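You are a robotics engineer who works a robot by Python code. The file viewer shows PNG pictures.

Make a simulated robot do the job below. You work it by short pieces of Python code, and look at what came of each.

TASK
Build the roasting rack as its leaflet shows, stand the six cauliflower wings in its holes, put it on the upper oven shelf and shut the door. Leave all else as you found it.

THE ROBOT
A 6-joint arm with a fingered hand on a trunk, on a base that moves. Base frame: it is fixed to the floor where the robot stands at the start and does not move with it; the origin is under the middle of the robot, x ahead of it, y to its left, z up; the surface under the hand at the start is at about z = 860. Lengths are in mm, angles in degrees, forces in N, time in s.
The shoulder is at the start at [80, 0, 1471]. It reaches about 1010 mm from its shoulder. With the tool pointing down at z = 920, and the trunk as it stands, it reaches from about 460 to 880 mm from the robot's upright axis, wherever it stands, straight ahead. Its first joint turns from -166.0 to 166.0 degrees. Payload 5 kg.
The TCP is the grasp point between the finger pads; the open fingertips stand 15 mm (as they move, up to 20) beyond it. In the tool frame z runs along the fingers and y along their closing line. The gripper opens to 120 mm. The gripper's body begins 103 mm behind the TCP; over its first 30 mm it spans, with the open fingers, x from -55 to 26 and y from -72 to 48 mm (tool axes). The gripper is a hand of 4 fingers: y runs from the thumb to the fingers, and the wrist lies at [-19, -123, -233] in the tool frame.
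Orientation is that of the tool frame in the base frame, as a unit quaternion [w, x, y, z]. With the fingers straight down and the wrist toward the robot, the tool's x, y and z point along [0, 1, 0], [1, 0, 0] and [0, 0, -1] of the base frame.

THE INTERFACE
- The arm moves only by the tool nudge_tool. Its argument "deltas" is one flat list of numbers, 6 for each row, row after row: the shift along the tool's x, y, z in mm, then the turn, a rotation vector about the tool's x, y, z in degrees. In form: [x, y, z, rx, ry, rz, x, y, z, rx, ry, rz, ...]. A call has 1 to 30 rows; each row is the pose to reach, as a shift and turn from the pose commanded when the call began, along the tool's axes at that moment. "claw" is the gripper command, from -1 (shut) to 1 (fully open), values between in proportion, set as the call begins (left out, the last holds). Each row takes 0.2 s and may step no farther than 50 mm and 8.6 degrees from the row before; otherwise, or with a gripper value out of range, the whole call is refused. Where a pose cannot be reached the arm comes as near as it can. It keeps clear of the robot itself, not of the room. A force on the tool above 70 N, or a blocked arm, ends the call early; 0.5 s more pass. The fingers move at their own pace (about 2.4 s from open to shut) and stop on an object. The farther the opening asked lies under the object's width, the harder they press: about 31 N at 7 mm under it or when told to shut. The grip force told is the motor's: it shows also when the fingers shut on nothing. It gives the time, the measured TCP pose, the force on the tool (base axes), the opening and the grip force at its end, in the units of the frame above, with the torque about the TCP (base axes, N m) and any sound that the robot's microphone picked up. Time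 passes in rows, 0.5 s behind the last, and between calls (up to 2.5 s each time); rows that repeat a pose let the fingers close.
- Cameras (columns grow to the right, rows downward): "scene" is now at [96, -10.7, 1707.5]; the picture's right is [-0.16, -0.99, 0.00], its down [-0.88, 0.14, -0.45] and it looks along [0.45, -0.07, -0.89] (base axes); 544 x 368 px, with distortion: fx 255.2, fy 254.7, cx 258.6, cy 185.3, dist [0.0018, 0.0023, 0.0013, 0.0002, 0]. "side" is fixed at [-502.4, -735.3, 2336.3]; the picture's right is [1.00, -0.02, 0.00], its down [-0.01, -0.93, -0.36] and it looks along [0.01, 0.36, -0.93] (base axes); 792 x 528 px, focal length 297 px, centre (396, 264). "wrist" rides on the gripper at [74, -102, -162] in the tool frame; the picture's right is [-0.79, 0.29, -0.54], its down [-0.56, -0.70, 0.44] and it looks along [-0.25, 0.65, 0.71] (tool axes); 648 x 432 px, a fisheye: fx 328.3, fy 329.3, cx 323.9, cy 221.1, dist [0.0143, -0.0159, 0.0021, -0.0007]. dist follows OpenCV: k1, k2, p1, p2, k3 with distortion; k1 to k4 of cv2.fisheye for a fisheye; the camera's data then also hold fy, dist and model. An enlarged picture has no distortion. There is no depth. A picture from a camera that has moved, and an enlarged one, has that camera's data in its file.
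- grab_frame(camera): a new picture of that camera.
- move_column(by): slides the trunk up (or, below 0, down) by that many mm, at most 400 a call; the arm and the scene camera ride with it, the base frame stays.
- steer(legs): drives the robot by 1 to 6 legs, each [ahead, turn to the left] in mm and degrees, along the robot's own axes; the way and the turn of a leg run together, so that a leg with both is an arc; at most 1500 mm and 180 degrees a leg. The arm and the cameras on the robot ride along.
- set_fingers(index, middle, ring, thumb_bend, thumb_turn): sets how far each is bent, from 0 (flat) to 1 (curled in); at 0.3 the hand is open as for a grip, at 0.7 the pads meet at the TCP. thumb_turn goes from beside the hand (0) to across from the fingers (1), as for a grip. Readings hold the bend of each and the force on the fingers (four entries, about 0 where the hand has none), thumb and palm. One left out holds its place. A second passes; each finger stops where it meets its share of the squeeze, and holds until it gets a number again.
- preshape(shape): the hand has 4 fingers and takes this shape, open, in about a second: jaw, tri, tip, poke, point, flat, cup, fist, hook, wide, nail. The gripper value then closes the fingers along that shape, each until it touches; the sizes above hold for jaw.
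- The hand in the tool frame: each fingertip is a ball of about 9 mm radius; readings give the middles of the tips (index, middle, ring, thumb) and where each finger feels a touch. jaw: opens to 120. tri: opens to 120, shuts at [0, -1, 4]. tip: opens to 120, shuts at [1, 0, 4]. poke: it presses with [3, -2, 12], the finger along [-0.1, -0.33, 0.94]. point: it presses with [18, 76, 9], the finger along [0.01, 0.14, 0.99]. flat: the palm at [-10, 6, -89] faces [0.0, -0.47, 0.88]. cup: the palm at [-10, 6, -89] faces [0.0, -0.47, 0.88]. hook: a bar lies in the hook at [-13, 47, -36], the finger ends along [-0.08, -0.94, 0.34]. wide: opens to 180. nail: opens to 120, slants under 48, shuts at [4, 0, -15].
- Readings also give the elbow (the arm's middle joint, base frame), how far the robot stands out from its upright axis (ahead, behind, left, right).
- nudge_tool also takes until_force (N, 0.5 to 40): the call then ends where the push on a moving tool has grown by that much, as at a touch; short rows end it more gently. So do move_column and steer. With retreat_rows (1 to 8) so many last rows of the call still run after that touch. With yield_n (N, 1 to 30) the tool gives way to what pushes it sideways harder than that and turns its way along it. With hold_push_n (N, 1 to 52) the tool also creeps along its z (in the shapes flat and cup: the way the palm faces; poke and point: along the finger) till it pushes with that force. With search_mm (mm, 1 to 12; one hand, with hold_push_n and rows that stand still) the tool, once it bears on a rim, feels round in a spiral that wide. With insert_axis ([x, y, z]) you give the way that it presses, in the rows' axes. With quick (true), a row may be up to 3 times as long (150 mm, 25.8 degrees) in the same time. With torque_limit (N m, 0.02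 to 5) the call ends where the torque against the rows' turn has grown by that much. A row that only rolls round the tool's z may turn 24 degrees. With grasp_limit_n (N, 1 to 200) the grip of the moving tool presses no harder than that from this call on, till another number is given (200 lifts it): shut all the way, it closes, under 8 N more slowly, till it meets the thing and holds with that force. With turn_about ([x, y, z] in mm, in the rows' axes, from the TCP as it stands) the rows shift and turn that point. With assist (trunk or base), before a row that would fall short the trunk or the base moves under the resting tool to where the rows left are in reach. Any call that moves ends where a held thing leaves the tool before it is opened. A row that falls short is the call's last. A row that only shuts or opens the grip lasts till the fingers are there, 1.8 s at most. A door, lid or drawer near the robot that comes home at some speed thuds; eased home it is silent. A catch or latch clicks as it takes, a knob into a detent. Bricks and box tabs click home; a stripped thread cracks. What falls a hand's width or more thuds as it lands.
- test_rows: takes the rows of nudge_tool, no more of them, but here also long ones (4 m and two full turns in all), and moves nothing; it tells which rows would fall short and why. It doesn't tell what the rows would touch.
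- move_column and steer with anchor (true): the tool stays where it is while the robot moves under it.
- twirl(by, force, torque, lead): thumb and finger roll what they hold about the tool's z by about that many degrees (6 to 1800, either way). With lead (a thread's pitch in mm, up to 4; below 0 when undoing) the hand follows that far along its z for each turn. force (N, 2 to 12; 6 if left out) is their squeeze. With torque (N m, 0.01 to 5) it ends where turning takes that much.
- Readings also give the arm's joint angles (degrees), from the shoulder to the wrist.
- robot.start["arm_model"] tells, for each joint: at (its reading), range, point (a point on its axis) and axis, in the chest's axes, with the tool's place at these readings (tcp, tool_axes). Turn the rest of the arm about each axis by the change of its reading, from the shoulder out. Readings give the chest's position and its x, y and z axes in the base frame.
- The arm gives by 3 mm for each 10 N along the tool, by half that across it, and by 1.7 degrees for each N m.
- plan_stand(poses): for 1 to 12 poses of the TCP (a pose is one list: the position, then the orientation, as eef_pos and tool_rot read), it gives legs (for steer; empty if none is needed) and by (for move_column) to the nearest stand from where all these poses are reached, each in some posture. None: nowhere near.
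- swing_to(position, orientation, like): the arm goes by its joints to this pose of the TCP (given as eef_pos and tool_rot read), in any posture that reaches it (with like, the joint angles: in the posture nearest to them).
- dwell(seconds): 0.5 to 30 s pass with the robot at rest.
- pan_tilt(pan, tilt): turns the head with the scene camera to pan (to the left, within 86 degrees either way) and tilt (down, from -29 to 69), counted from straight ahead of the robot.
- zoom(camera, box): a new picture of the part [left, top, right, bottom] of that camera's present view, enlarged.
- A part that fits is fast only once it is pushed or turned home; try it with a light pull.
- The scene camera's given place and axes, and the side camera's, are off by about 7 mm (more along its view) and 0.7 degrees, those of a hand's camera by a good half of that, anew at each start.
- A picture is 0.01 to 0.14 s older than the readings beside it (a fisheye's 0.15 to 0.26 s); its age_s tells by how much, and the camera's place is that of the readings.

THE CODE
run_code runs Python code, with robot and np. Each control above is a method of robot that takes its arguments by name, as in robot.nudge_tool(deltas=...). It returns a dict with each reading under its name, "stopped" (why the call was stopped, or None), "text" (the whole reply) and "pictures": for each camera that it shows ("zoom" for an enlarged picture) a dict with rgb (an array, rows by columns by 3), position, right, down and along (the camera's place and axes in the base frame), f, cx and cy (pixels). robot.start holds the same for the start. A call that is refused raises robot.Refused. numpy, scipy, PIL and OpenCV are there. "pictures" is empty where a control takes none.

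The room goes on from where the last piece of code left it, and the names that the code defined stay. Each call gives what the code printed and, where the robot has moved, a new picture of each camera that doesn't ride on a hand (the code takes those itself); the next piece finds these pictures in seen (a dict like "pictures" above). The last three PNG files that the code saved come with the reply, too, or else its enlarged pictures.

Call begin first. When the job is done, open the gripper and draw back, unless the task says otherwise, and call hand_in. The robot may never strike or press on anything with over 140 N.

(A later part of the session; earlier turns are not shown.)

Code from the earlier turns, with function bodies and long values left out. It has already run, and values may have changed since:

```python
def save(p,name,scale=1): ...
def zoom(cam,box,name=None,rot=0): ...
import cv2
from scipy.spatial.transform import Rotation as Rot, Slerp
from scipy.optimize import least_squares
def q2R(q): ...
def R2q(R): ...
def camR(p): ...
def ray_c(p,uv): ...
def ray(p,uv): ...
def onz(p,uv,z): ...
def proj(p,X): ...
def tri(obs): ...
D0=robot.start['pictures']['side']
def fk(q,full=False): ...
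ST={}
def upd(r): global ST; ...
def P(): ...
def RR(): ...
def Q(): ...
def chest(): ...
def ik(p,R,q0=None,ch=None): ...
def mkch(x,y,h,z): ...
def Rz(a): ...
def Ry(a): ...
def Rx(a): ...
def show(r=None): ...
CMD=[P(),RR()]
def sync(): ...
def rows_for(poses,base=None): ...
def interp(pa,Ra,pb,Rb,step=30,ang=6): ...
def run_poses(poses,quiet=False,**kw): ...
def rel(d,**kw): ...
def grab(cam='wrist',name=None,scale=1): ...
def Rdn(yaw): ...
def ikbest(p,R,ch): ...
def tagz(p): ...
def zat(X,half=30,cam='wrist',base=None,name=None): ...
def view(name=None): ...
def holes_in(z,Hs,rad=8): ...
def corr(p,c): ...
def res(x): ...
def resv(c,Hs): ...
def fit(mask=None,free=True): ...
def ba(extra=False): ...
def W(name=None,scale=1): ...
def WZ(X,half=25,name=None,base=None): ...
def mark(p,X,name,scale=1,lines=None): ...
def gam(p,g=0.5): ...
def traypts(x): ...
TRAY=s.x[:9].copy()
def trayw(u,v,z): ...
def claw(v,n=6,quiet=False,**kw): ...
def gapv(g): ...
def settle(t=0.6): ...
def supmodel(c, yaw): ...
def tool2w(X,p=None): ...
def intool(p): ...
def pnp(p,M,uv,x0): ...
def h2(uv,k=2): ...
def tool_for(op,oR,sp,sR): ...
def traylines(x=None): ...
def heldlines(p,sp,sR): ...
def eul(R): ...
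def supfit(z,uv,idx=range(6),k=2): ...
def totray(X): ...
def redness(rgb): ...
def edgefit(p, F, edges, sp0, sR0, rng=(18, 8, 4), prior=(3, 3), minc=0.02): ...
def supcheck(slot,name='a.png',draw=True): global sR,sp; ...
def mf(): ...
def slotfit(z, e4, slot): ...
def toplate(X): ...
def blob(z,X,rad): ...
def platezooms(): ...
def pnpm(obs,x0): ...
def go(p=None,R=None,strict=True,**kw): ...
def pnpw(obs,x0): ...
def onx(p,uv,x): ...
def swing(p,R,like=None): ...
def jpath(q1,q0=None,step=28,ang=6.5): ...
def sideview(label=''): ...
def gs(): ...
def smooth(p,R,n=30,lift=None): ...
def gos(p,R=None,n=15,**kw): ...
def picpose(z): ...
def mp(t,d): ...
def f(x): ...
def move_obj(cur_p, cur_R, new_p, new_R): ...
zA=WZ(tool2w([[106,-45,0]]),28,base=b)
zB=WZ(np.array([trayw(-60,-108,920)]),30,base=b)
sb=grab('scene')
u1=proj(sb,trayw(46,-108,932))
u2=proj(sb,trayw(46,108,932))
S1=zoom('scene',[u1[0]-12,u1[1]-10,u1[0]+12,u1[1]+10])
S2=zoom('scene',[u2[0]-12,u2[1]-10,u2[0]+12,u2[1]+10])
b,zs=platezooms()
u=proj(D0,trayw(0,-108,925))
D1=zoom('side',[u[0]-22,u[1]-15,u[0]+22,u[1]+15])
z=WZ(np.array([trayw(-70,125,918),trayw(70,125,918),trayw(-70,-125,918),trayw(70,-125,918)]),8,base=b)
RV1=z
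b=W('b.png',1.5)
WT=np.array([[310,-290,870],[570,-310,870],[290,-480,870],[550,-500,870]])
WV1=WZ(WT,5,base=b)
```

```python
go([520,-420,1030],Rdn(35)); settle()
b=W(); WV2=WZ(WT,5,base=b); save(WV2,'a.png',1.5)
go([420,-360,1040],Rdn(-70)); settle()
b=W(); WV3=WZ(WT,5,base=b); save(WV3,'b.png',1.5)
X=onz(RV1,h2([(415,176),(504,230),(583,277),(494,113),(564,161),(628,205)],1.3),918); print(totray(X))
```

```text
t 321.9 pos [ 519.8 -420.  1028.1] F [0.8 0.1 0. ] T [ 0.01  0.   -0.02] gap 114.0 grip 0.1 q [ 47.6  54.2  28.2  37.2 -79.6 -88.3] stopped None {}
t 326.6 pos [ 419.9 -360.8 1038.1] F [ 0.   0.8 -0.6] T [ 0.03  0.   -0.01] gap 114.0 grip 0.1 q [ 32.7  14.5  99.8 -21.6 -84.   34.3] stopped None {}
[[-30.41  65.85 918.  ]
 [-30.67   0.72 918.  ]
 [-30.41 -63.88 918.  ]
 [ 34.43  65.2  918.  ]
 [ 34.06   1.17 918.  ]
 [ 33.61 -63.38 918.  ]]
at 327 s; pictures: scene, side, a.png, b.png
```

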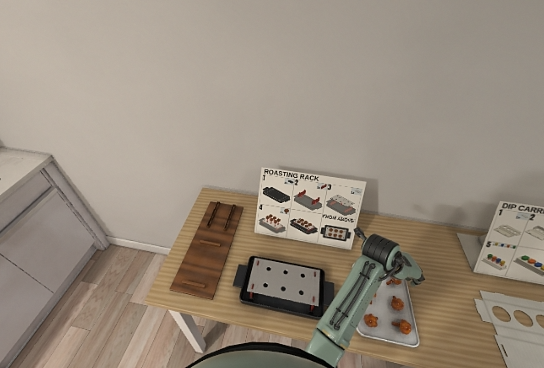

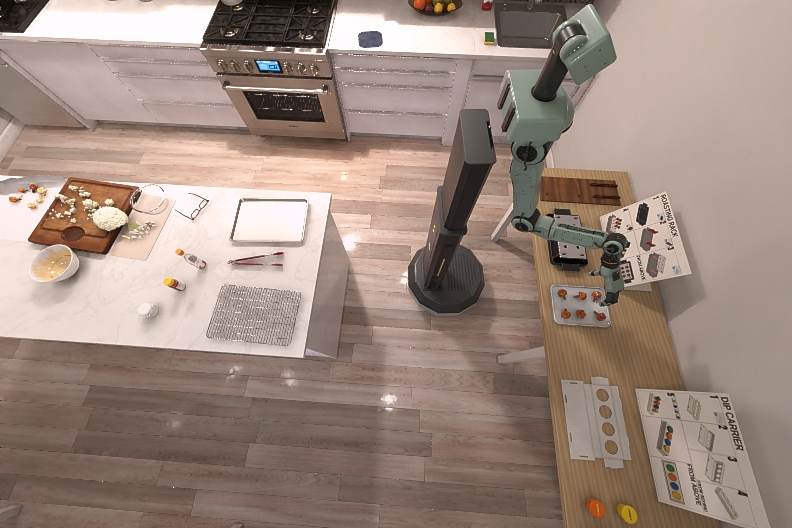

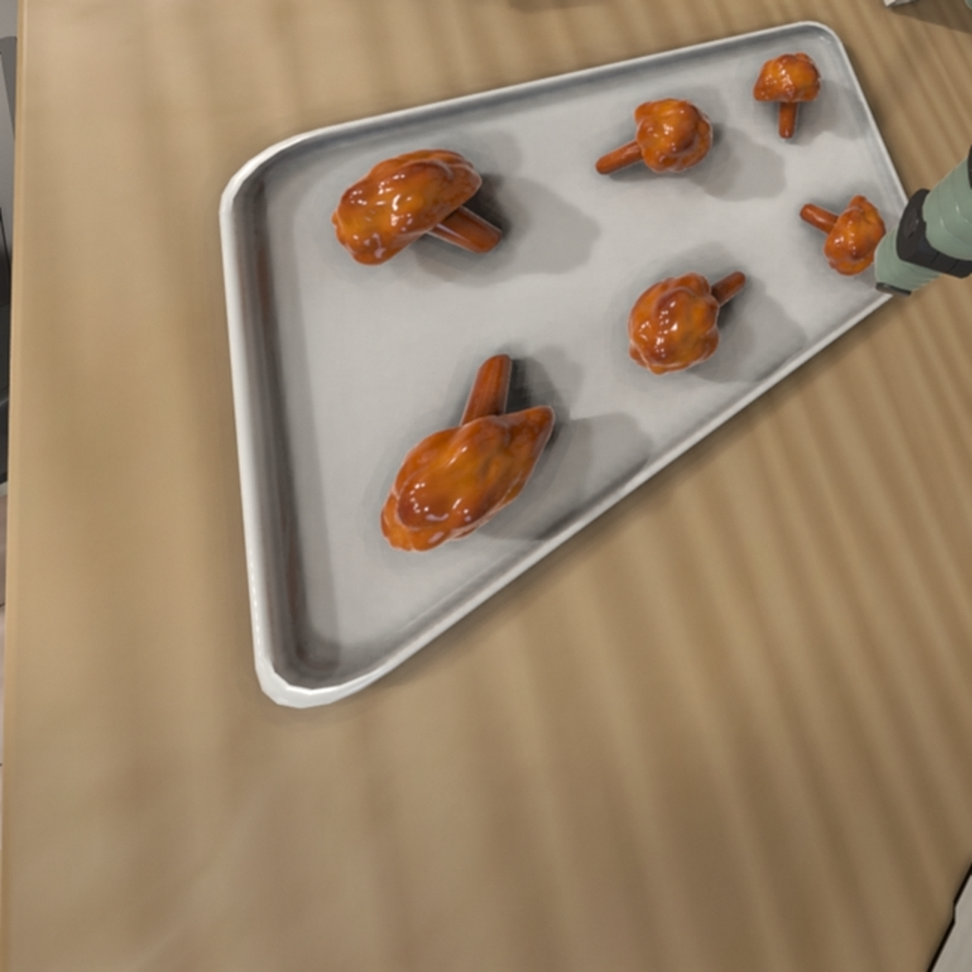

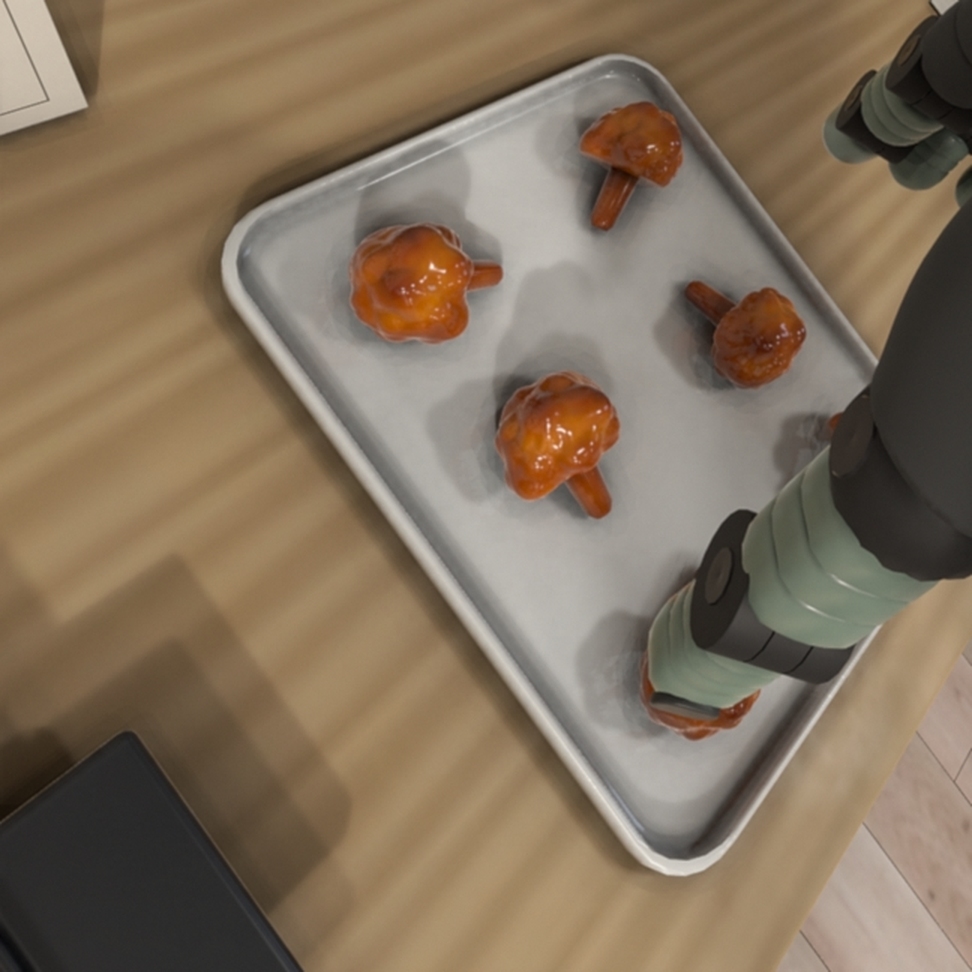

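```python
k=1.5
WD={1:[(WV1,(648,183),(705,242),(680,215)),(WV2,(788,78),(786,130),(789,105)),(WV3,(411,282),(492,274),(472,277))],
2:[(WV1,(897,274),(818,298),(860,286)),(WV2,(855,236),(809,213),(832,224)),(WV3,(634,142),(603,219),(622,177))],
3:[(WV1,(590,357),(550,458),(572,405)),(WV2,(674,135),(606,165),(638,152)),(WV3,(557,435),(597,505),(583,478))],
4:[(WV1,(815,492),(820,416),(820,437)),(WV2,(674,323),(736,281),(717,295)),(WV3,(758,337),(696,292),(724,312))],
5:[(WV1,(395,685),(532,627),(485,645)),(WV2,(405,205),(487,238),(445,222))],
6:[(WV1,(782,730),(692,680),(742,706)),(WV2,(465,480),(498,368),(483,415))]}
WG={}
for i,v in WD.items():
    H,eh=tri([(p,h2(a_,k)) for p,a_,b_,c_ in v]); T,et=tri([(p,h2(b_,k)) for p,a_,b_,c_ in v])
    N=np.array([np.cross(ray(p,h2(b_,k))[0],ray(p,h2(c_,k))[0]) for p,a_,b_,c_ in v]); N/=np.linalg.norm(N,axis=1)[:,None]
    d=np.linalg.svd(N)[2][-1]; d*=np.sign(d@(T-H)); d2=(T-H)/np.linalg.norm(T-H)
    ang=lambda d:(round(float(np.degrees(np.arctan2(d[1],d[0]))),1),round(float(np.degrees(np.arcsin(d[2]))),1))
    WG[i]=dict(H=H,T=T,d=d2); print(i,H,eh,T,et,'len',np.linalg.norm(T-H).round(1),'stem',ang(d),'H->T',ang(d2))
# head size
for p,a_,b_,i in [(WV1,(756,492),(874,485),4),(WV1,(512,368),(660,365),3),(WV3,(410,224),(415,342),1),(WV3,(581,148),(680,172),2)]:
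    r1,r2=ray(p,h2(a_,k))[0],ray(p,h2(b_,k))[0]; print(i,np.arccos(r1@r2)*np.linalg.norm(WG[i]['H']-p['position']))
r1,r2=ray(WV1,h2((541,432),k))[0],ray(WV1,h2((577,445),k))[0]; print('stem',np.arccos(r1@r2)*np.linalg.norm(WG[3]['T']-WV1['position']))
print('rim',tri([(WV1,h2((610,73),k)),(WV2,h2((812,24),k)),(WV3,h2((229,255),k))]), onz(WV1,h2([(125,830),(800,930),(955,220),(610,75)],k),872))
```

```text
1 [ 507.28 -352.4   883.48] [0.96, 0.83, 1.02] [ 495.38 -382.24  871.21] [0.28, 0.21, 0.13] len 34.4 stem (-116.5, -11.0) H->T (-111.7, -20.9)
2 [ 503.96 -465.03  882.04] [0.87, 1.64, 1.5] [ 487.57 -436.87  867.6 ] [0.54, 0.32, 0.25] len 35.6 stem (119.4, -22.4) H->T (120.2, -23.9)
3 [ 434.72 -357.06  881.73] [1.26, 1.31, 1.08] [ 403.29 -356.69  867.24] [0.37, 0.11, 0.27] len 34.6 stem (177.1, -22.5) H->T (179.3, -24.7)
4 [ 405.21 -446.83  884.29] [0.32, 0.52, 0.57] [ 437.03 -447.67  869.45] [0.15, 0.16, 0.07] len 35.1 stem (1.4, -23.7) H->T (-1.5, -25.0)
5 [ 336.08 -339.86  873.66] [1.03, 1.03] [ 354.17 -368.53  871.46] [0.34, 0.34] len 34.0 stem (-50.4, 82.1) H->T (-57.8, -3.7)
6 [ 331.14 -452.95  880.71] [0.79, 0.79] [ 343.85 -423.25  863.96] [0.55, 0.55] len 36.4 stem (67.7, -45.9) H->T (66.8, -27.4)
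4 43.491139735101896
3 46.090410845230494
1 41.208194845211146
2 44.0210288706644
stem 12.485564450207038
rim (array([ 548.07, -319.39,  878.07]), [5.74, 5.14, 3.0]) [[ 305.33 -297.66  872.  ]
 [ 280.58 -474.01  872.  ]
 [ 548.76 -497.15  872.  ]
 [ 555.4  -323.83  872.  ]]
at 327 s; pictures: none, as the robot has not moved
```

```python
for i in (5,6):
    v=WD[i]; H=np.mean([onz(p,h2(a_,k),883) for p,a_,b_,c_ in v],0); T=np.mean([onz(p,h2(b_,k),868.5) for p,a_,b_,c_ in v],0)
    print([onz(p,h2(a_,k),883) for p,a_,b_,c_ in v],[onz(p,h2(b_,k),868.5) for p,a_,b_,c_ in v])
    WG[i]=dict(H=H,T=T,d=(T-H)/np.linalg.norm(T-H)); print(i,H,T,ang(WG[i]['d']))
ims=[]
for sh in ('tip','tri'):
    upd(robot.preshape(shape=sh)); 
    for g in (64,40):
        claw(gapv(g),n=7,quiet=True); print(sh,g,ST['fingertips'],ST['bend'])
    ims.append(W()['rgb'])
    u=proj(D0,tool2w([0,0,-40])); 
save(np.hstack(ims),'a.png')
```

```text
[array([ 337.28, -339.27,  883.  ]), array([ 336.89, -342.63,  883.  ])] [array([ 353.93, -368.99,  868.5 ]), array([ 354.11, -367.92,  868.5 ])]
5 [ 337.09 -340.95  883.  ] [ 354.02 -368.46  868.5 ] (-58.4, -24.2)
[array([ 331.93, -451.64,  883.  ]), array([ 330.9 , -453.09,  883.  ])] [array([ 343.43, -422.33,  868.5 ]), array([ 345.02, -422.89,  868.5 ])]
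6 [ 331.41 -452.37  883.  ] [ 344.23 -422.61  868.5 ] (66.7, -24.1)
tip 64 [[0.4, 42.0, 5.2], [-11.8, -3.3, -56.1], [-33.0, -8.1, -65.1], [-0.2, -41.8, 4.2]] [0.48, 0.93, 0.95, 0.48, 1.0]
tip 40 [[0.3, 28.8, 5.4], [-12.4, -4.2, -54.8], [-32.4, -8.1, -66.1], [-0.4, -30.3, 3.7]] [0.56, 0.93, 0.95, 0.57, 1.0]
tri 64 [[11.2, 40.9, 5.0], [-11.9, 40.6, 4.2], [-33.6, -8.0, -65.5], [-0.5, -42.8, 3.3]] [0.49, 0.49, 0.95, 0.49, 1.0]
tri 40 [[11.1, 29.9, 5.0], [-10.9, 29.3, 4.9], [-33.6, -8.0, -65.5], [-0.1, -30.9, 3.3]] [0.57, 0.57, 0.95, 0.56, 1.0]
at 340 s; pictures: scene, side, a.png
```

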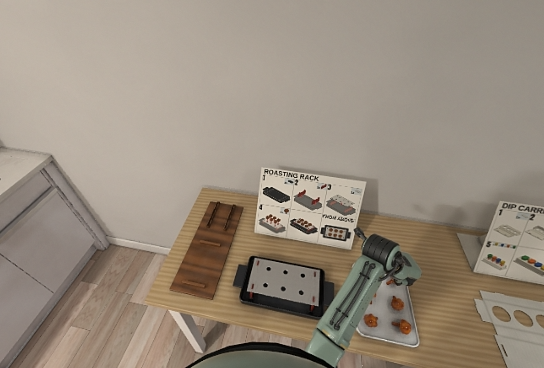

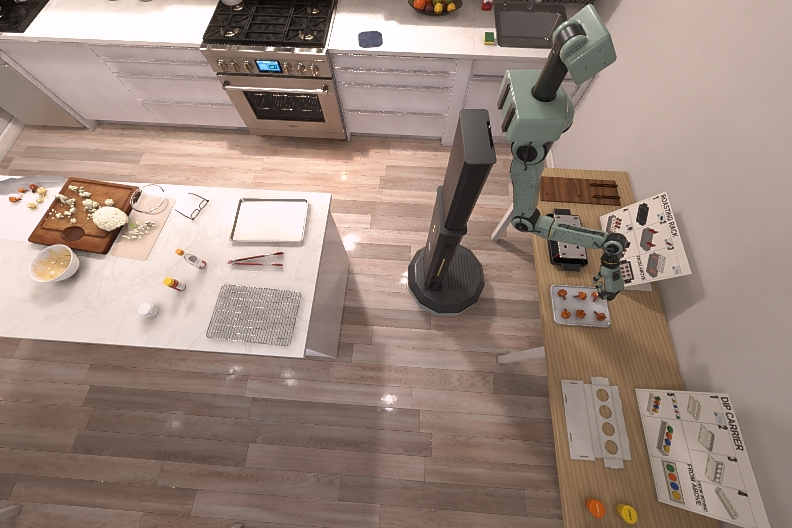

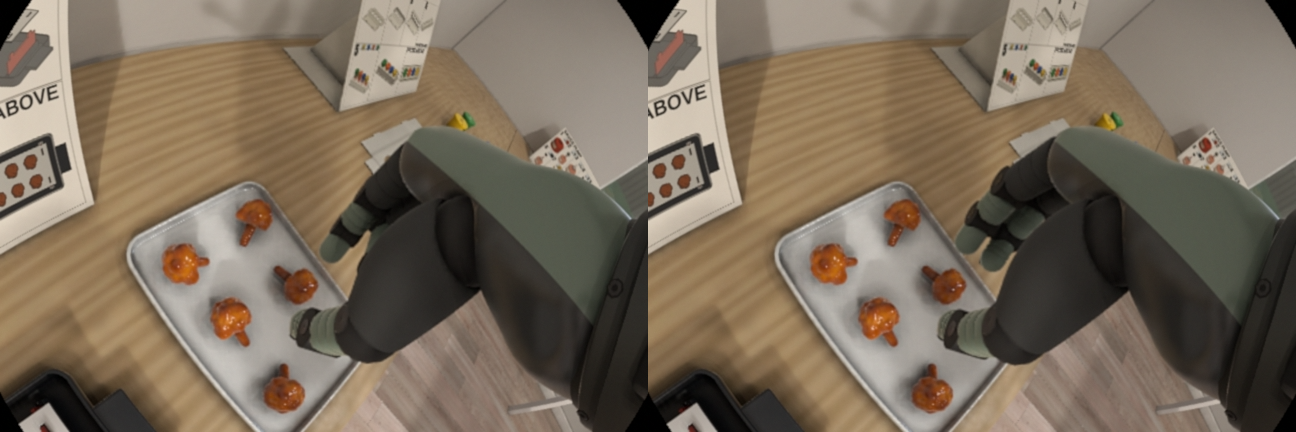

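```python
def seg(a,b,r,n=3): return [(*(np.array(a,float)+(np.array(b,float)-np.array(a,float))*t),r) for t in np.linspace(0,1,n)]
def handsph(g):
    S=[]; h=g/2
    for x in (11.5,-11.5):
        S+=seg((x,h+9,5),(x,h+14,-12),9.5)+seg((x,h+14,-12),(x,h*.8+30,-42),10.5,4)+seg((x,h*.8+30,-42),(x,36,-95),11,5)
    S+=seg((0,-h-10,4),(0,-h-20,-18),10)+seg((0,-h-20,-18),(0,-h*.5-40,-58),12,4)+seg((0,-h*.5-38,-70),(0,-36,-110),19,4)
    S+=seg((-34,-8,-65),(-34,0,-36),10)+seg((-34,0,-36),(-35,33,-38),10.5,4)+seg((-35,33,-38),(-36,35,-90),11,5)
    for x in (-44,-15,13): S+=seg((x,25,-95),(x,-50,-135),17,5)
    S+=[(-19,-80,-175,42),(-19,-123,-233,58),(74,-102,-162,20),(50,-110,-190,14)]
    return np.array(S,float)
LA,LB,LC_=np.array([651,103,860.]),np.array([622,-312,860.]),np.array([825,94,1112.])
lu=(LB-LA)/np.linalg.norm(LB-LA); lv=(LC_-LA)-lu*((LC_-LA)@lu); lL=np.linalg.norm(lv); lv/=lL; ln=np.cross(lu,lv)
def dbox(X,lo,hi):
    q=np.maximum(np.array(lo)-X,X-np.array(hi)); return np.linalg.norm(np.maximum(q,0),axis=1)+np.minimum(q.max(1),0)
WTc=np.array([422,-398,0.]); WTy=-5.5
HOLES={(i,j):trayw(32*i+1.5,64*j+0.8,918.5) for i in (-1,1) for j in (-1,0,1)}
def clearance(p,R,g,wings,placed,q=None,det=False):
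    S=handsph(g); X=S[:,:3]@R.T+p; r=S[:,3]
    if q is not None:
        cp,cR=chest(); pts=fk(q,True)[2]@cR.T+cp; F=np.linspace(pts[2],pts[4],7); X=np.vstack([X,F]); r=np.r_[r,np.full(7,52)]
    D={}
    D['table']=(X[:,2]-862-r).min()
    Y=(X-WTc)@Rz(WTy); inner=dbox(Y*[1,1,0],[-132,-96,-1e3],[132,96,1e3])
    D['wrim']=(np.hypot(np.maximum(np.abs(inner)-4,0),np.maximum(X[:,2]-876,0))-r).min()
    Y=totray(X)
    D['rack']=min((dbox(Y,[-92,-152,860],[92,152,893])-r).min(),(dbox(Y,[-45,-186,860],[45,186,890])-r).min(),(dbox(Y,[-68,-126,860],[68,126,919])-r).min(),(dbox(np.abs(Y),[36,105,860],[56,111,928])-r).min())
    Y=np.c_[(X-LA)@lu,(X-LA)@lv,(X-LA)@ln]; D['leaf']=(dbox(Y,[-10,0,-4],[430,lL+5,4])-r).min()
    for i in wings: D['w%d'%i]=min((np.linalg.norm(X-WG[i]['H'],axis=1)-22-r).min(),(np.linalg.norm(X-WG[i]['T'],axis=1)-7-r).min())
    for hk in placed: D['p%s'%(hk,)]=(np.linalg.norm(X-(HOLES[hk]+[0,0,7]),axis=1)-24-r).min()
    return D if det else min(D.values())
def pickpose(i,side,al,dz=1.5,along=3):
    w=WG[i]; s_=np.r_[w['d'][:2],0]; s_/=np.linalg.norm(s_); a_=np.radians(al)
    z=np.cos(a_)*np.array([0,0,-1.])+np.sin(a_)*s_; x=side*(-np.cos(a_)*s_+np.sin(a_)*np.array([0,0,-1.])); R=np.array([x,np.cross(z,x),z]).T
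    G=w['H']+w['d']*along+[0,0,dz]
    return G-R@np.array([0,0,3.]),R
for i in range(1,7):
    for side in (1,-1):
        for al in ((50,40) if side==1 else (30,20)):
            p,R=pickpose(i,side,al); q,e=ikbest(p,R,chest())
            if e<2:
                D=clearance(p,R,58,[j for j in WG if j!=i],[],q,True); print(i,side,al,q.round(),{k:round(v) for k,v in D.items() if v<8})
            else: print(i,side,al,'no',round(e))
```

```text
1 1 50 [ 18.  24.  48. -64. -46.  23.] {'table': 2, 'wrim': -3, 'rack': -13, 'w3': 6}
1 1 40 [ 21.  21.  57. -48. -45.  12.] {'table': 3, 'wrim': -2, 'w3': 7}
1 -1 30 no 104
1 -1 20 no 98
2 1 50 no 217
2 1 40 no 187
2 -1 30 no 142
2 -1 20 no 112
3 1 50 no 69
3 1 40 no 39
3 -1 30 no 114
3 -1 20 no 87
4 1 50 no 39
4 1 40 no 35
4 -1 30 [ 46.  10.  73. -14. -38.  63.] {'table': 6, 'wrim': -6, 'w6': 0}
4 -1 20 [ 43.  14.  72. -21. -49.  64.] {'table': 7, 'wrim': -5}
5 1 50 [  56.   -7.   88.   55.  -45. -134.] {'table': 2, 'wrim': -1}
5 1 40 [  56.   -3.   89.   46.  -54. -119.] {'table': 3, 'wrim': 1}
5 -1 30 [ 22.   9.  74. -46. -87. 140.] {'table': 4, 'wrim': -6}
5 -1 20 [ 25.  13.  73. -41. -93. 131.] {'table': 6, 'wrim': -6}
6 1 50 no 128
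6 1 40 no 105
6 -1 30 [ 69.  33.  36.  50. -69. -55.] {'table': 4, 'wrim': -1, 'w4': 3}
6 -1 20 [ 67.  25.  54.  42. -67. -49.] {'table': 6, 'wrim': -1, 'w4': 3}
at 340 s; pictures: none, as the robot has not moved
```

```python
E={'left':[(WV1,(540,135),(140,765)),(WV3,(240,305),(640,850)),(WV2,(300,137),(790,27))],
'near':[(WV1,(200,912),(770,930)),(WV3,(725,850),(870,640)),(WV2,(226,230),(262,660))],
'right':[(WV1,(968,300),(865,870)),(WV3,(665,80),(870,355)),(WV2,(370,680),(880,302))],
'far':[(WV1,(650,85),(930,205)),(WV3,(255,210),(590,65)),(WV2,(838,45),(900,185))]}
def f(x):
    r=[]
    for kk,v in E.items():
        for p,a_,b_ in v:
            Y=(onz(p,h2([a_,b_],1.5),x[5])-[x[0],x[1],0])@Rz(x[2])
            r+=list({'left':Y[:,1]-x[4],'right':Y[:,1]+x[4],'near':Y[:,0]+x[3],'far':Y[:,0]-x[3]}[kk])
    return r
s=least_squares(f,[422,-398,-5,130,95,872]); print(s.x,np.abs(s.fun).max())
WTF=s.x
import time
t0=time.time()
def ikfast(p,R,ch):
    # quick reach test on the wrist centre first
    w=p+R@np.array([-19,-123,-233]); sh=ch[0]+ch[1]@np.array([80,0,0]); 
    if np.linalg.norm(w-sh)>745: return None,99
    return ikbest(p,R,ch)
for bx,by,zc in [(-40,0,1450),(-60,-200,1450),(-60,-300,1450),(-110,-300,1450)]:
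    ch=mkch(bx,by,0,zc); print(bx,by,zc)
    for i in range(1,7):
        o=[]
        for side,al in ((1,45),(-1,25)):
            p,R=pickpose(i,side,al); q,e=ikfast(p,R,ch); o.append(str(q.round()) if e<2 else 'no')
        print('  ',i,o)
print(time.time()-t0)
```

```text
[ 419.95 -402.78   -4.3   134.4    99.42  871.8 ] 3.2280664994897847
-40 0 1450
   1 ['[ 22.   9.  90. -41. -59.  -7.]', 'no']
   2 ['no', 'no']
   3 ['[  23.   34.   50.  -53. -103.   48.]', 'no']
   4 ['[  69.   36.   47.   51. -106. -169.]', '[ 52.   4.  99.  -8. -61.  50.]']
   5 ['[  68.  -11.  111.   47.  -69. -120.]', '[  28.    1.  103.  -45. -101.  119.]']
   6 ['no', '[ 75.  21.  76.  43. -89. -41.]']
-60 -200 1450
   1 ['[ -4.   7.  92. -52. -78.  12.]', 'no']
   2 ['no', '[ 44.  36.  51.  42. -97. -64.]']
   3 ['no', 'no']
   4 ['[  58.    7.   91.   57. -106. -149.]', '[ 24. -11. 115. -27. -70.  78.]']
   5 ['[ 30. -33. 125.  24. -41. -88.]', 'no']
   6 ['no', '[ 64.  -5. 109.  40. -87. -28.]']
-60 -300 1450
   1 ['[-17.  10.  88. -55. -88.  20.]', 'no']
   2 ['no', '[ 37.  24.  71.  44. -98. -53.]']
   3 ['no', 'no']
   4 ['[  49.   -4.  104.   57.  -99. -143.]', '[  4. -15. 118. -36. -79.  95.]']
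   5 ['[-10. -36. 127. -27. -41. -25.]', 'no']
   6 ['no', '[ 54. -17. 120.  37. -80. -21.]']
-110 -300 1450
   1 ['[-15.  17.  78. -55. -85.  21.]', 'no']
   2 ['no', '[ 34.  31.  60.  44. -93. -54.]']
   3 ['no', 'no']
   4 ['[  43.    1.   99.   56.  -95. -140.]', '[  4.  -7. 112. -37. -81.  95.]']
   5 ['[ -7. -28. 123. -23. -43. -31.]', 'no']
   6 ['no', '[ 46. -12. 116.  34. -76. -14.]']
5.2581095695495605
at 340 s; pictures: none, as the robot has not moved
```

```python
WTc=np.array([420,-402.8,0.]); WTy=-4.3
def clearance(p,R,g,wings,placed,q=None,det=False,ch=None):
    S=handsph(g); X=S[:,:3]@R.T+p; r=S[:,3]
    if q is not None:
        cp,cR=ch or chest(); pts=fk(q,True)[2]@cR.T+cp; F=np.linspace(pts[2],pts[4],7); X=np.vstack([X,F]); r=np.r_[r,np.full(7,55)]
    D={}
    D['table']=(X[:,2]-862-r).min()
    Y=(X-WTc)@Rz(WTy); inner=dbox(Y*[1,1,0],[-131,-96,-1e3],[131,96,1e3])
    D['wrim']=(np.hypot(np.maximum(np.abs(inner)-3.5,0),np.maximum(X[:,2]-873,0))-r).min()
    Y=totray(X)
    D['rack']=min((dbox(Y,[-92,-152,860],[92,152,893])-r).min(),(dbox(Y,[-45,-186,860],[45,186,890])-r).min(),(dbox(Y,[-68,-126,860],[68,126,919])-r).min(),(dbox(np.abs(Y),[36,105,860],[56,111,928])-r).min())
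    Y=np.c_[(X-LA)@lu,(X-LA)@lv,(X-LA)@ln]; D['leaf']=(dbox(Y,[-10,0,-4],[430,lL+5,4])-r).min()
    for i in wings: D['w%d'%i]=min((np.linalg.norm(X-WG[i]['H'],axis=1)-22-r).min(),(np.linalg.norm(X-WG[i]['T'],axis=1)-7-r).min())
    for hk in placed: D['p%s'%(hk,)]=(np.linalg.norm(X-(HOLES[hk]+[0,0,7]),axis=1)-24-r).min()
    return D if det else min(D.values())
def placepose(hk,yaw,tilt,dt,tipt,depth=20):
    # tilt>0: +x side lower; dt: stem direction in tool; tipt: stem tip in tool; tip goes 'depth' below the plate top, axis through the hole centre
    R=Rdn(yaw)@Ry(-tilt); d=R@dt
    T=HOLES[hk]+[0,0,-1.5]+d*(depth/abs(d[2]))
    return T-R@tipt,R
print(Rdn(0)@Ry(-30)@[1,0,0])
ch=mkch(-50,0,0,1450)
def dt_of(side,al): a_=np.radians(66.5-al); return np.array([-side*np.sin(a_),0,np.cos(a_)])
def placeopts(side,al,tilt,hk,placed,ch,depth=18):
    dt=dt_of(side,al); tipt=np.array([0,0,3])+dt*32; out=[]; q=None
    for yaw in range(-105,106,15):
        p,R=placepose(hk,yaw,tilt,dt,tipt,depth); q,e=ik(p,R,np.array([10,0,110,yaw*.4,-80,-yaw*.8]),ch)
        if e<1 and q[1]>-15 and abs(q[4])<111:
            D=clearance(p,R,54,[],placed,q,True,ch); out.append((yaw,round(min(D.values())),min(D,key=D.get)))
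    return out
seq=[(1,1),(1,0),(1,-1),(-1,1),(-1,0),(-1,-1)]
for side,al,tilt in ((1,42,-17),(-1,25,34)):
    print(side,al)
    for n,hk in enumerate(seq): print(' ',hk,[(a_,b_) for a_,b_,c_ in placeopts(side,al,tilt,hk,seq[:n],ch)])
```

```text
[ 0.    0.87 -0.5 ]
1 42
  (1, 1) [(-90, -5), (-75, -3), (-60, -3), (-45, -3), (-30, -3), (-15, -3), (0, -3), (15, -3), (30, -3), (45, -4), (60, -5)]
  (1, 0) [(-90, -7), (-75, -3), (-60, -3), (-45, -3), (-30, -3), (-15, -3), (0, -3), (15, -3), (30, -3), (45, -3)]
  (1, -1) [(-105, -6), (-90, -7), (-75, -5), (-60, -3), (-45, -3), (-30, -3), (-15, -3), (0, -3), (15, -3), (30, -3)]
  (-1, 1) [(-75, -5), (15, -8), (30, -4), (45, -3)]
  (-1, 0) [(-90, -7), (0, -6), (15, -8), (30, -4)]
  (-1, -1) [(-105, -6), (-90, -7), (-15, -6), (0, -6), (15, -8), (30, -4)]
-1 25
  (1, 1) [(-30, -6), (-15, -5), (0, -6), (15, -6), (30, -6), (45, -6), (60, -8), (75, -6), (90, -6), (105, -6)]
  (1, 0) [(-45, -6), (-30, -6), (-15, -5), (0, -6), (15, -6), (30, -6), (45, -6), (60, -11), (75, -9), (90, -6), (105, -6)]
  (1, -1) [(-45, -6), (-30, -6), (-15, -5), (0, -6), (15, -6), (30, -6), (45, -6), (60, -11), (75, -9), (90, -6)]
  (-1, 1) [(-30, -11), (-15, -9), (0, -6), (90, -6), (105, -6)]
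  (-1, 0) [(-30, -11), (-15, -9), (90, -6)]
  (-1, -1) [(-45, -6), (-30, -11), (-15, -9), (75, -9), (90, -6)]
at 340 s; pictures: none, as the robot has not moved
```

```python
ch=mkch(-60,0,0,1450)
for seq in ([(-1,1),(-1,0),(-1,-1),(1,1),(1,0),(1,-1)],):
  for side,al,tilt in ((1,42,-17),(-1,25,34)):
    print(side,al)
    for n,hk in enumerate(seq): print(' ',hk,[(a_,b_) for a_,b_,c_ in placeopts(side,al,tilt,hk,seq[:n],ch,10)])
go([400,-300,1060],Rdn(-30))
r=upd(robot.steer(legs=[[50,0]])); r=upd(robot.move_column(by=-100,anchor=True)); settle(); sync(); show(); print(ST['robot x, y, heading'],ST['chest position'])
for i in range(1,7):
    for side,al in ((1,42),(-1,25)):
        p,R=pickpose(i,side,al); q,e=ikfast(p,R,chest())
        if e<2:
            D=clearance(p,R,58,[j for j in WG if j!=i],[],q,True); print(i,side,al,q.round(),{k:round(v) for k,v in D.items() if v<10})
```

```text
1 42
  (-1, 1) [(-75, 1), (-60, 3), (0, 5), (15, 5), (30, 5), (45, 5)]
  (-1, 0) [(-90, -4), (-75, -2), (0, 5), (15, 5), (30, 5)]
  (-1, -1) [(-105, -2), (-90, -4), (-15, 5), (0, 5), (15, 5), (30, 5)]
  (1, 1) [(-90, 0), (-75, 5), (-60, 5), (-45, 5), (-30, 5), (-15, -2), (0, -4), (15, -2), (30, 5), (45, 3)]
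  (1, 0) [(-90, -4), (-75, -2), (-60, 5), (-45, 5), (-30, 5), (-15, -2), (0, -4), (15, -2), (30, 5), (45, 0)]
  (1, -1) [(-105, -2), (-90, -4), (-75, -2), (-60, 0), (-45, 4), (-30, 5), (-15, -2), (0, -4), (15, -2), (30, 5)]
-1 25
  (-1, 1) [(-30, 2), (-15, 2), (0, 2), (90, -4), (105, -1)]
  (-1, 0) [(-30, 2), (-15, 2), (0, 2), (75, -6), (90, -3)]
  (-1, -1) [(-45, 2), (-30, 2), (-15, 2), (75, -6), (90, -3)]
  (1, 1) [(-30, 0), (-15, -4), (0, -3), (15, 0), (30, 2), (45, 0), (60, -4), (75, -5), (90, 2), (105, 2)]
  (1, 0) [(-45, 2), (-30, 0), (-15, -4), (0, -3), (15, 0), (30, 2), (45, -1), (60, -6), (75, -6), (90, -3), (105, -2)]
  (1, -1) [(-45, 2), (-30, 0), (-15, -4), (0, -3), (15, 0), (30, 2), (45, -1), (60, -6), (75, -6), (90, -3)]
t 341.7 pos [ 400.6 -299.4 1060.1] F [0.3 0.4 0.3] T [0.03 0.02 0.03] gap 40.6 grip 0.1 q [ 38.9   7.4 113.1   5.1 -83.7  -7.5] stopped None {}
t 345.9 pos [ 450.  -299.7 1059.6] F [0.4 1.2 0.5] T [ 0.01 -0.03  0.01] gap 40.6 grip 0.1 q [  38.9   15.2  122.     5.2 -100.4   -5.9] stopped None {}
[-62.5, -1.4, -0.0] [-60.8, 0.9, 1452.6]
1 1 42 [ 23.  12.  87. -38. -59.  -7.] {'table': 3, 'wrim': -3, 'rack': 10, 'w3': 7}
3 1 42 [  23.   36.   47.  -51. -101.   51.] {'table': 1, 'wrim': 1}
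4 1 42 [  67.   39.   43.   49. -104. -167.] {'table': 4, 'wrim': 4}
4 -1 25 [ 50.   6.  97. -10. -60.  52.] {'table': 6, 'wrim': 1, 'w6': 4}
5 1 42 [  64.   -9.  110.   44.  -70. -114.] {'table': 3, 'wrim': -1}
5 -1 25 [  26.    4.  100.  -45. -101.  120.] {'table': 5, 'wrim': -3}
6 -1 25 [ 73.  22.  74.  43. -87. -40.] {'table': 5, 'wrim': 2, 'w4': 3}
at 346 s; pictures: scene, side
```

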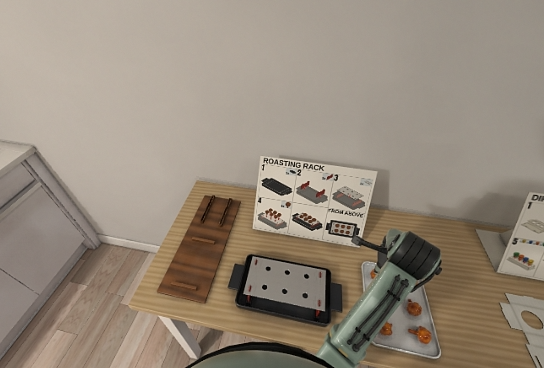

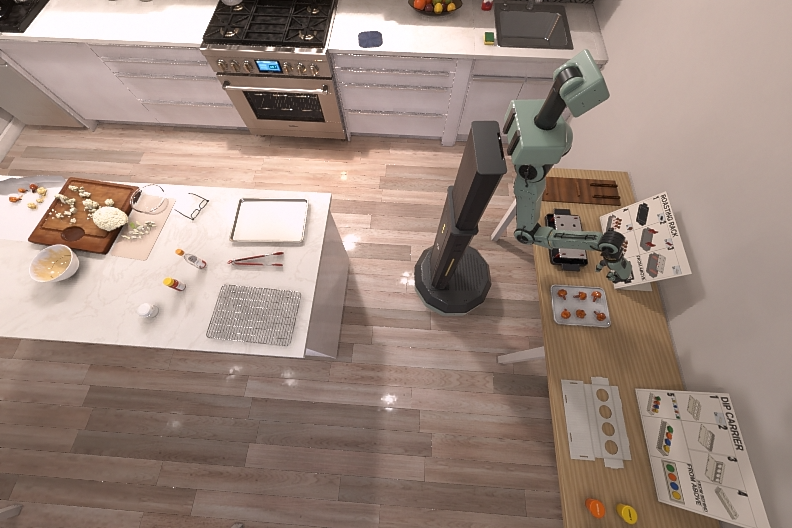

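```python
LEFT=[1,2,3,4,5,6]; PLACED=[]
def jgo(p,R,q=None,g=58,minc=15,step=28,ang=6.5,skip=()):
    if q is None: q,e=ikbest(p,R,chest()); assert e<2,('ik',e)
    path=jpath(q,step=step,ang=ang); 
    # blend the small model offset out along the path
    dp0=CMD[0]-(chest()[0]+chest()[1]@fk(Q())[0]); n=len(path)
    path=[(pp_+dp0*(1-(k_+1)/n),RR_) for k_,(pp_,RR_) in enumerate(path)]; path[-1]=(np.array(p,float),R)
    qs=[Q()+(q-Q())*(k_+1)/n for k_ in range(n)]
    c=min(clearance(pp_,RR_,g,[w for w in LEFT if w not in skip],PLACED,qq) for (pp_,RR_),qq in zip(path,qs))
    if c<minc: raise Exception('path clearance %.0f'%c)
    t=robot.test_rows(deltas=rows_for(path[:30]))['text']
    if not t.startswith('every row'): raise Exception(t)
    r=run_poses(path)
    if r['stopped'] or np.linalg.norm(P()-p)>15: print(r['text'][-300:]); sync(); raise Exception('jgo failed')
    return r
def wingpic(i,name='a.png'):
    w=WG[i]; b=W(); z=WZ(np.vstack([w['H']+[0,0,0],w['T'],tool2w([[0,45,5],[0,-45,5]])]),22,base=b); mark(z,np.array([w['H'],w['T']]),name,1.3); return z
claw(gapv(58),n=3,quiet=True,grasp_limit_n=8)
cur=3; pk,Rk=pickpose(cur,1,42,dz=2.5)
jgo(pk+[0,0,110],Rk); go(pk+[0,0,50],Rk,step=15); settle(); err=P()-(pk+[0,0,50]); print(err)
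z=wingpic(cur)
```

```text
t 350.0 pos [ 432.3 -355.5  994.4] F [-0.1 -0.2  0. ] T [ 0.    0.02 -0.01] gap 56.6 grip 0.1 q [  23.    34.9   68.4  -55.8 -113.4   34.3] stopped None {}
t 351.2 pos [ 432.5 -356.6  934.4] F [-0.2 -0.1  0.2] T [-0.04 -0.02  0.02] gap 56.6 grip 0.0 q [  23.    34.5   58.9  -52.7 -107.6   42.7] stopped None {}
[-1.3   0.65 -0.4 ]
at 352 s; pictures: scene, side, a.png
```

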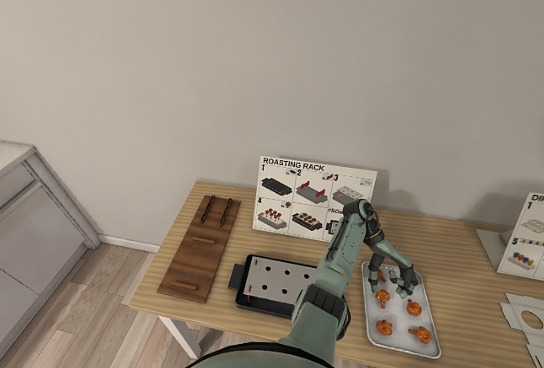

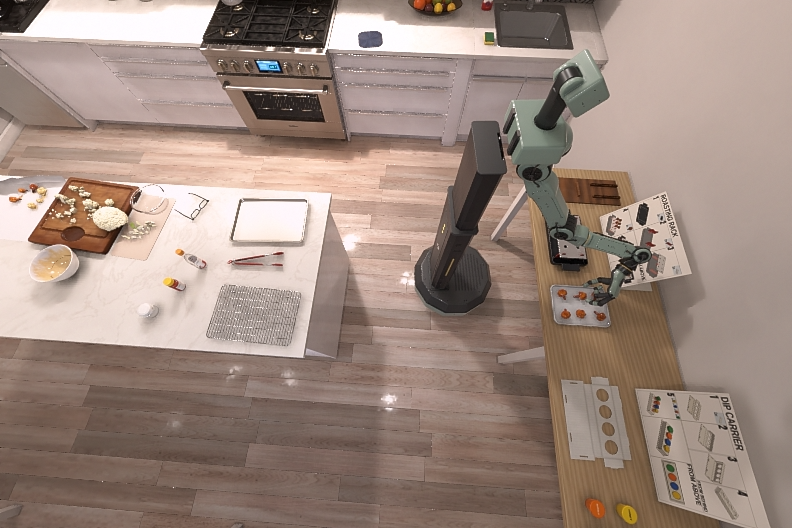

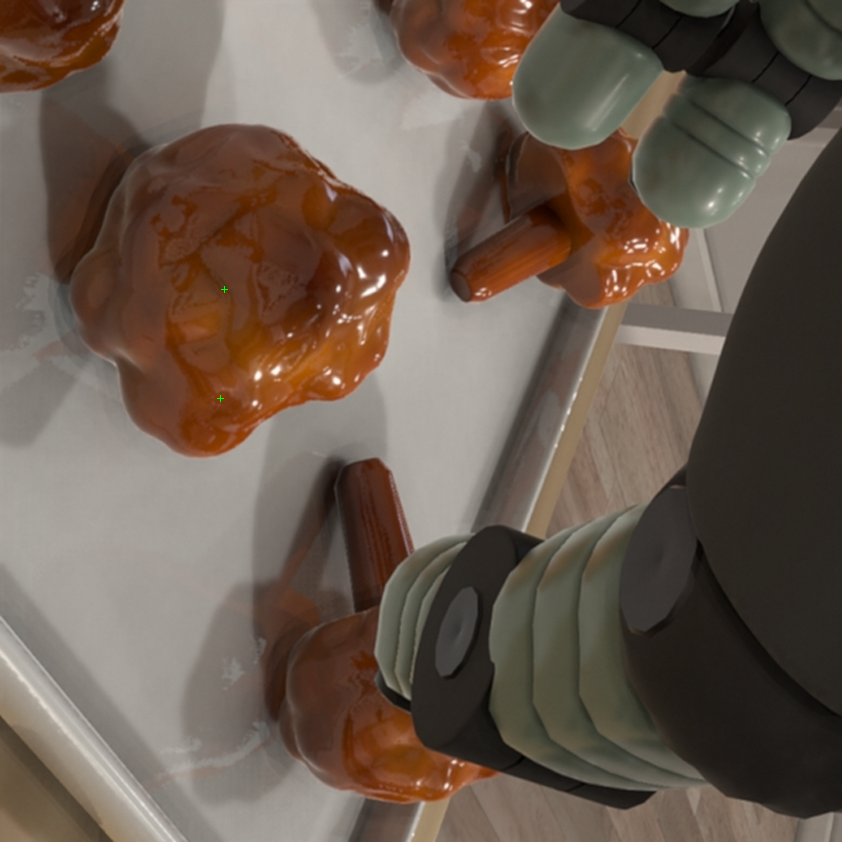

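```python
go(pk-err,Rk,step=4,until_force=3); settle(); show(); print(P()-pk,mf())
z1=wingpic(cur,None)
claw(gapv(25),n=9,grasp_limit_n=8); gs(); print(mf())
z2=wingpic(cur,None); GP=(P(),RR())
rel([0,0,15],step=3); rel([0,0,60],step=12); settle(1); gs(); print(mf())
b=W(); z3=WZ(tool2w([[0,45,5],[0,-45,5],[-14,0,35]]),22,base=b)
save(np.hstack([z1['rgb'],z2['rgb'],z3['rgb']]),'a.png')
def scz(X,half=22,cam='scene'):
    sb=grab(cam); u=proj(sb,X); return zoom(cam,[u[0]-half*1.48,u[1]-half,u[0]+half*1.48,u[1]+half])
s1=scz(P()); s2=scz(P(),15,'side'); save(np.hstack([cv2.resize(s1['rgb'],(780,528)),s2['rgb']]),'b.png')
```

```text
t 355.2 pos [ 435.2 -357.2  885.4] F [0.1 0.8 2. ] T [-0.04 -0.01  0.  ] gap 56.8 grip 0.0 q [  22.9   36.3   47.6  -50.8 -101.6   50.6] stopped stopped in row 13: the force on the tool changed by as much as was asked; the commanded pose now lies on the row's line, as far along as the tool got {}
t 355.8 pos [ 435.1 -357.1  885.6] F [-0.5  0.4  1.5] T [-0.06  0.05 -0.02] gap 57.8 grip 0.0 q [  22.9   36.3   47.6  -50.8 -101.7   50.6] stopped None {}
[ 1.1  -0.05  0.4 ] [-0.14  0.45  2.16]
t 358.2 pos [ 435.1 -357.4  885.8] F [-0.2  0.  -0.2] T [-0.01 -0.02 -0.03] gap 36.3 grip 5.5 q [  22.9   36.3   47.7  -50.8 -101.7   50.5] stopped None {}
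   tips [[11.1, 26.1, 5.6], [-10.4, 25.5, 3.9], [-33.2, -5.9, -76.3], [-0.1, -28.4, 2.5]] ff [3.3, 1.9, 0.1, 0.0, 4.3, 0.0] bend [0.58, 0.59, 1.0, 0.57, 1.0]
   touch [[9.7, 21.4, 5.4], [-8.8, 17.6, 2.1], None, [-2.1, -21.7, 4.8]] ff [3.3, 1.9, 0.1, 0.0, 4.3] gap 36.3
[-0.12 -0.23  0.99]
t 359.5 pos [ 434.2 -356.2  902.3] F [ 0.7 -0.5  0.7] T [-0.01  0.02 -0.03] gap 36.3 grip 5.2 q [  22.9   35.3   52.1  -51.3 -103.8   47.7] stopped None {}
t 360.9 pos [ 435.4 -356.3  960.8] F [ 0.2 -0.2  0. ] T [0.01 0.01 0.01] gap 36.2 grip 5.4 q [  22.9   34.6   63.4  -53.9 -110.3   39. ] stopped None {}
   touch [[8.7, 20.3, 3.5], [-8.7, 19.4, 2.4], None, [-1.3, -21.7, 5.3]] ff [3.0, 1.6, 0.1, 0.0, 4.3] gap 35.7
[-0.04 -0.09 -0.13]
at 362 s; pictures: scene, side, a.png, b.png
```

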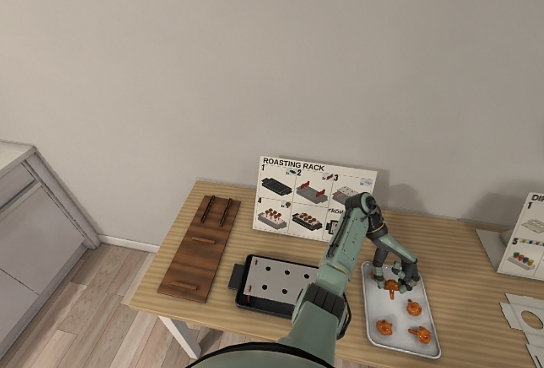

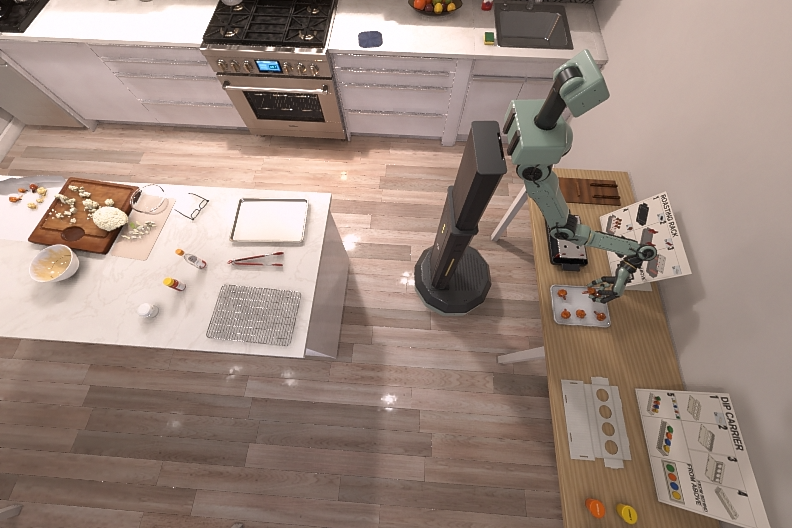

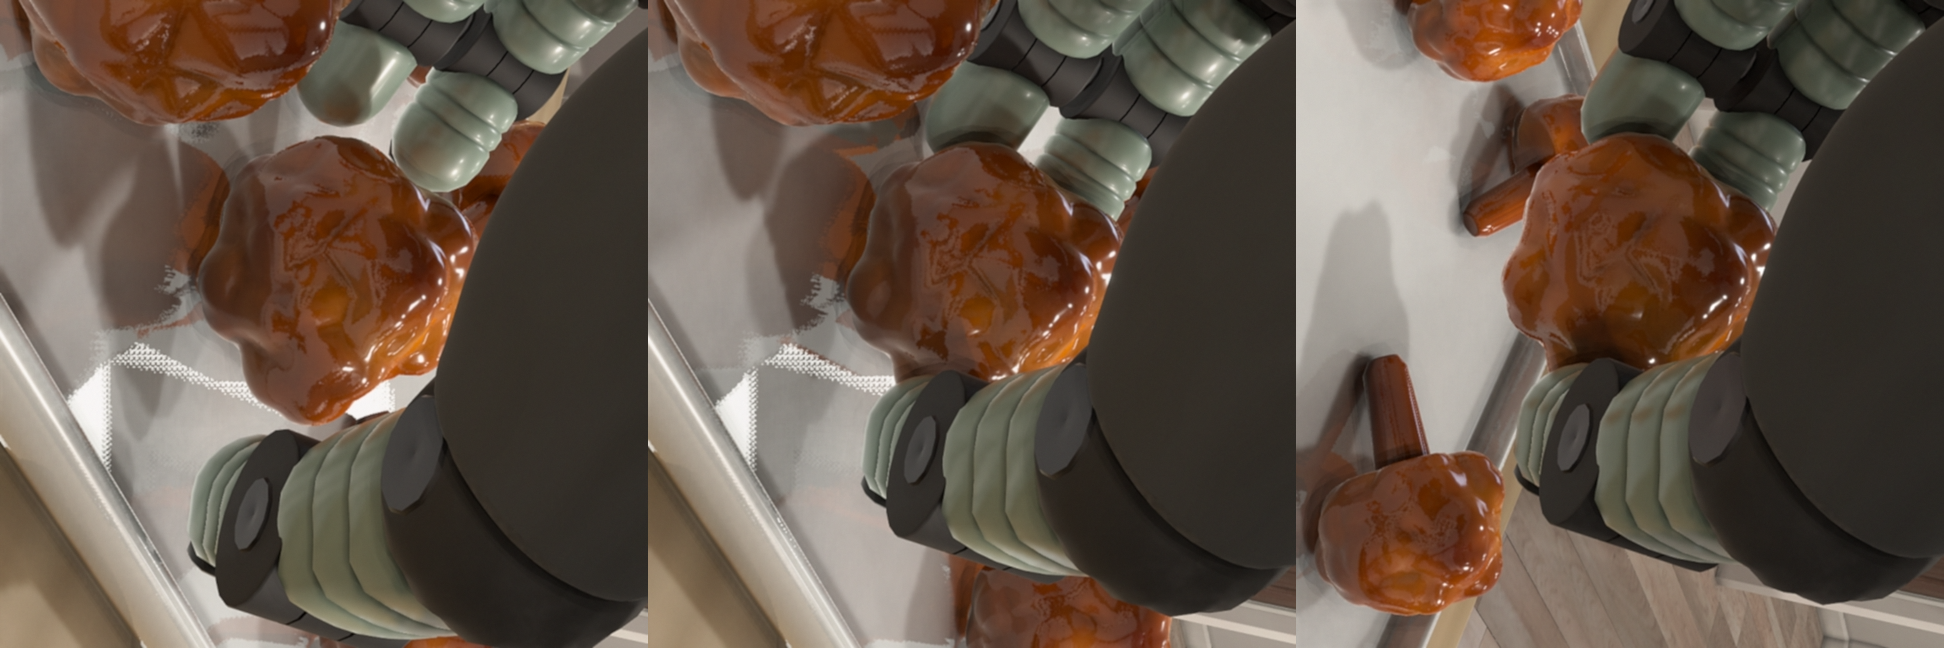

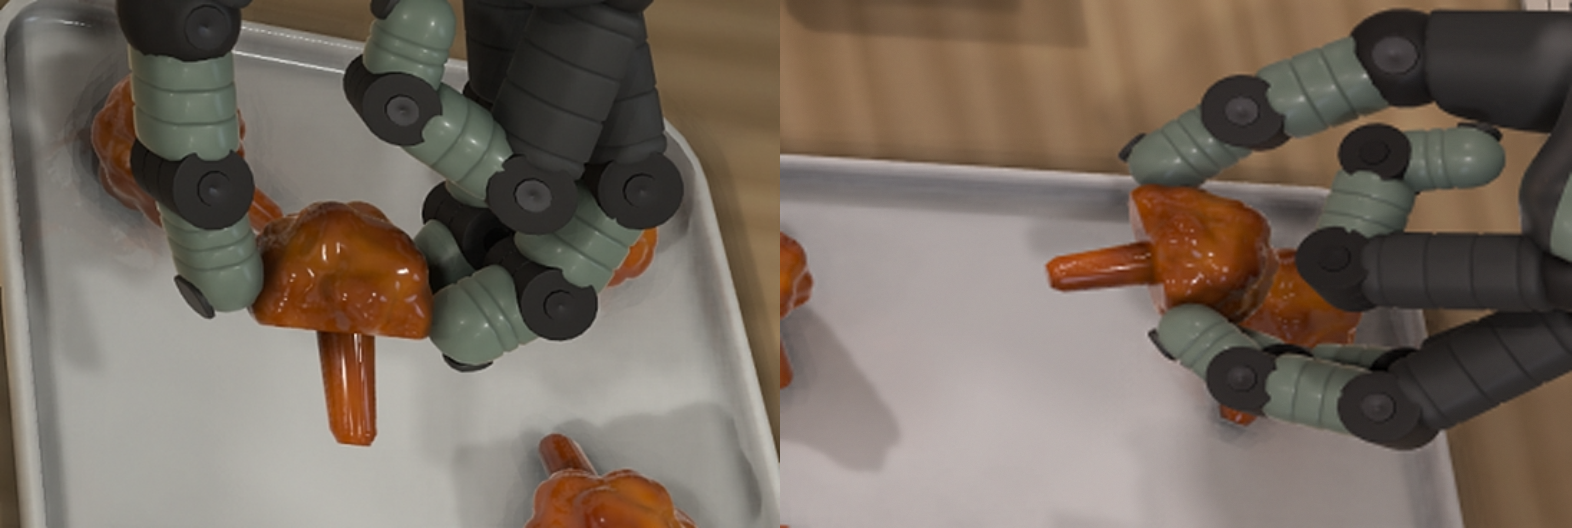

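```python
def align(p,refs):
    a_=np.array([ray(p,uv)[0] for X,uv in refs]); b_=np.array([(X-p['position'])/np.linalg.norm(X-p['position']) for X,uv in refs])
    am,bm=a_.mean(0),b_.mean(0); rv=np.cross(am,bm)/np.linalg.norm(am)/np.linalg.norm(bm); R=Rot.from_rotvec(rv).as_matrix()@camR(p)
    q=dict(p); q['right'],q['down'],q['along']=R.T; 
    print('  align',np.degrees(rv),[np.round(proj(q,X)-uv,1) for X,uv in refs]); return q
def w2tool(X): return (np.array(X)-P())@RR()
def stemfit(s1,s2,r1,r2,e1,e2):
    ft=np.array(ST['fingertips'])
    a_=align(s1,[(tool2w(ft[i]),uv) for i,uv in r1]); b_=align(s2,[(tool2w(ft[i]),uv) for i,uv in r2])
    E,ee=tri([(a_,e1[0]),(b_,e2[0])]); N=np.array([np.cross(ray(p,e[0])[0],ray(p,e[1])[0]) for p,e in ((a_,e1),(b_,e2))]); d=np.cross(N[0],N[1]); 
    cond=np.linalg.norm(d)/np.linalg.norm(N[0])/np.linalg.norm(N[1]); d/=np.linalg.norm(d); d*=np.sign(d@(E-P()))
    print('end',w2tool(E),ee,'dir',d@RR(),'cond',round(cond,2)); return w2tool(E),d@RR()
ks=780/544
Et,dt=stemfit(s1,s2,[(3,h2((227,277),ks)),(1,h2((466,318),ks))],[(3,(380,160)),(1,(406,331))],[h2((355,445),ks),h2((345,333),ks)],[(268,274),(372,262)])
print('expected',(WG[cur]['T']+4*WG[cur]['d']-GP[0])@GP[1],WG[cur]['d']@GP[1])
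```

```text
align [-0.61 -0.12 -0.24] [array([-2.4, -4.5]), array([2.7, 4.7])]
  align [-0.11  0.2  -0.02] [array([-0.1,  0.3]), array([ 0.1, -0.3])]
end [-13.14   1.92  37.53] [0.72, 0.72] dir [-0.43  0.02  0.9 ] cond 0.59
expected [-12.84  -0.31  38.74] [-0.4   0.    0.92]
at 362 s; pictures: none, as the robot has not moved
```

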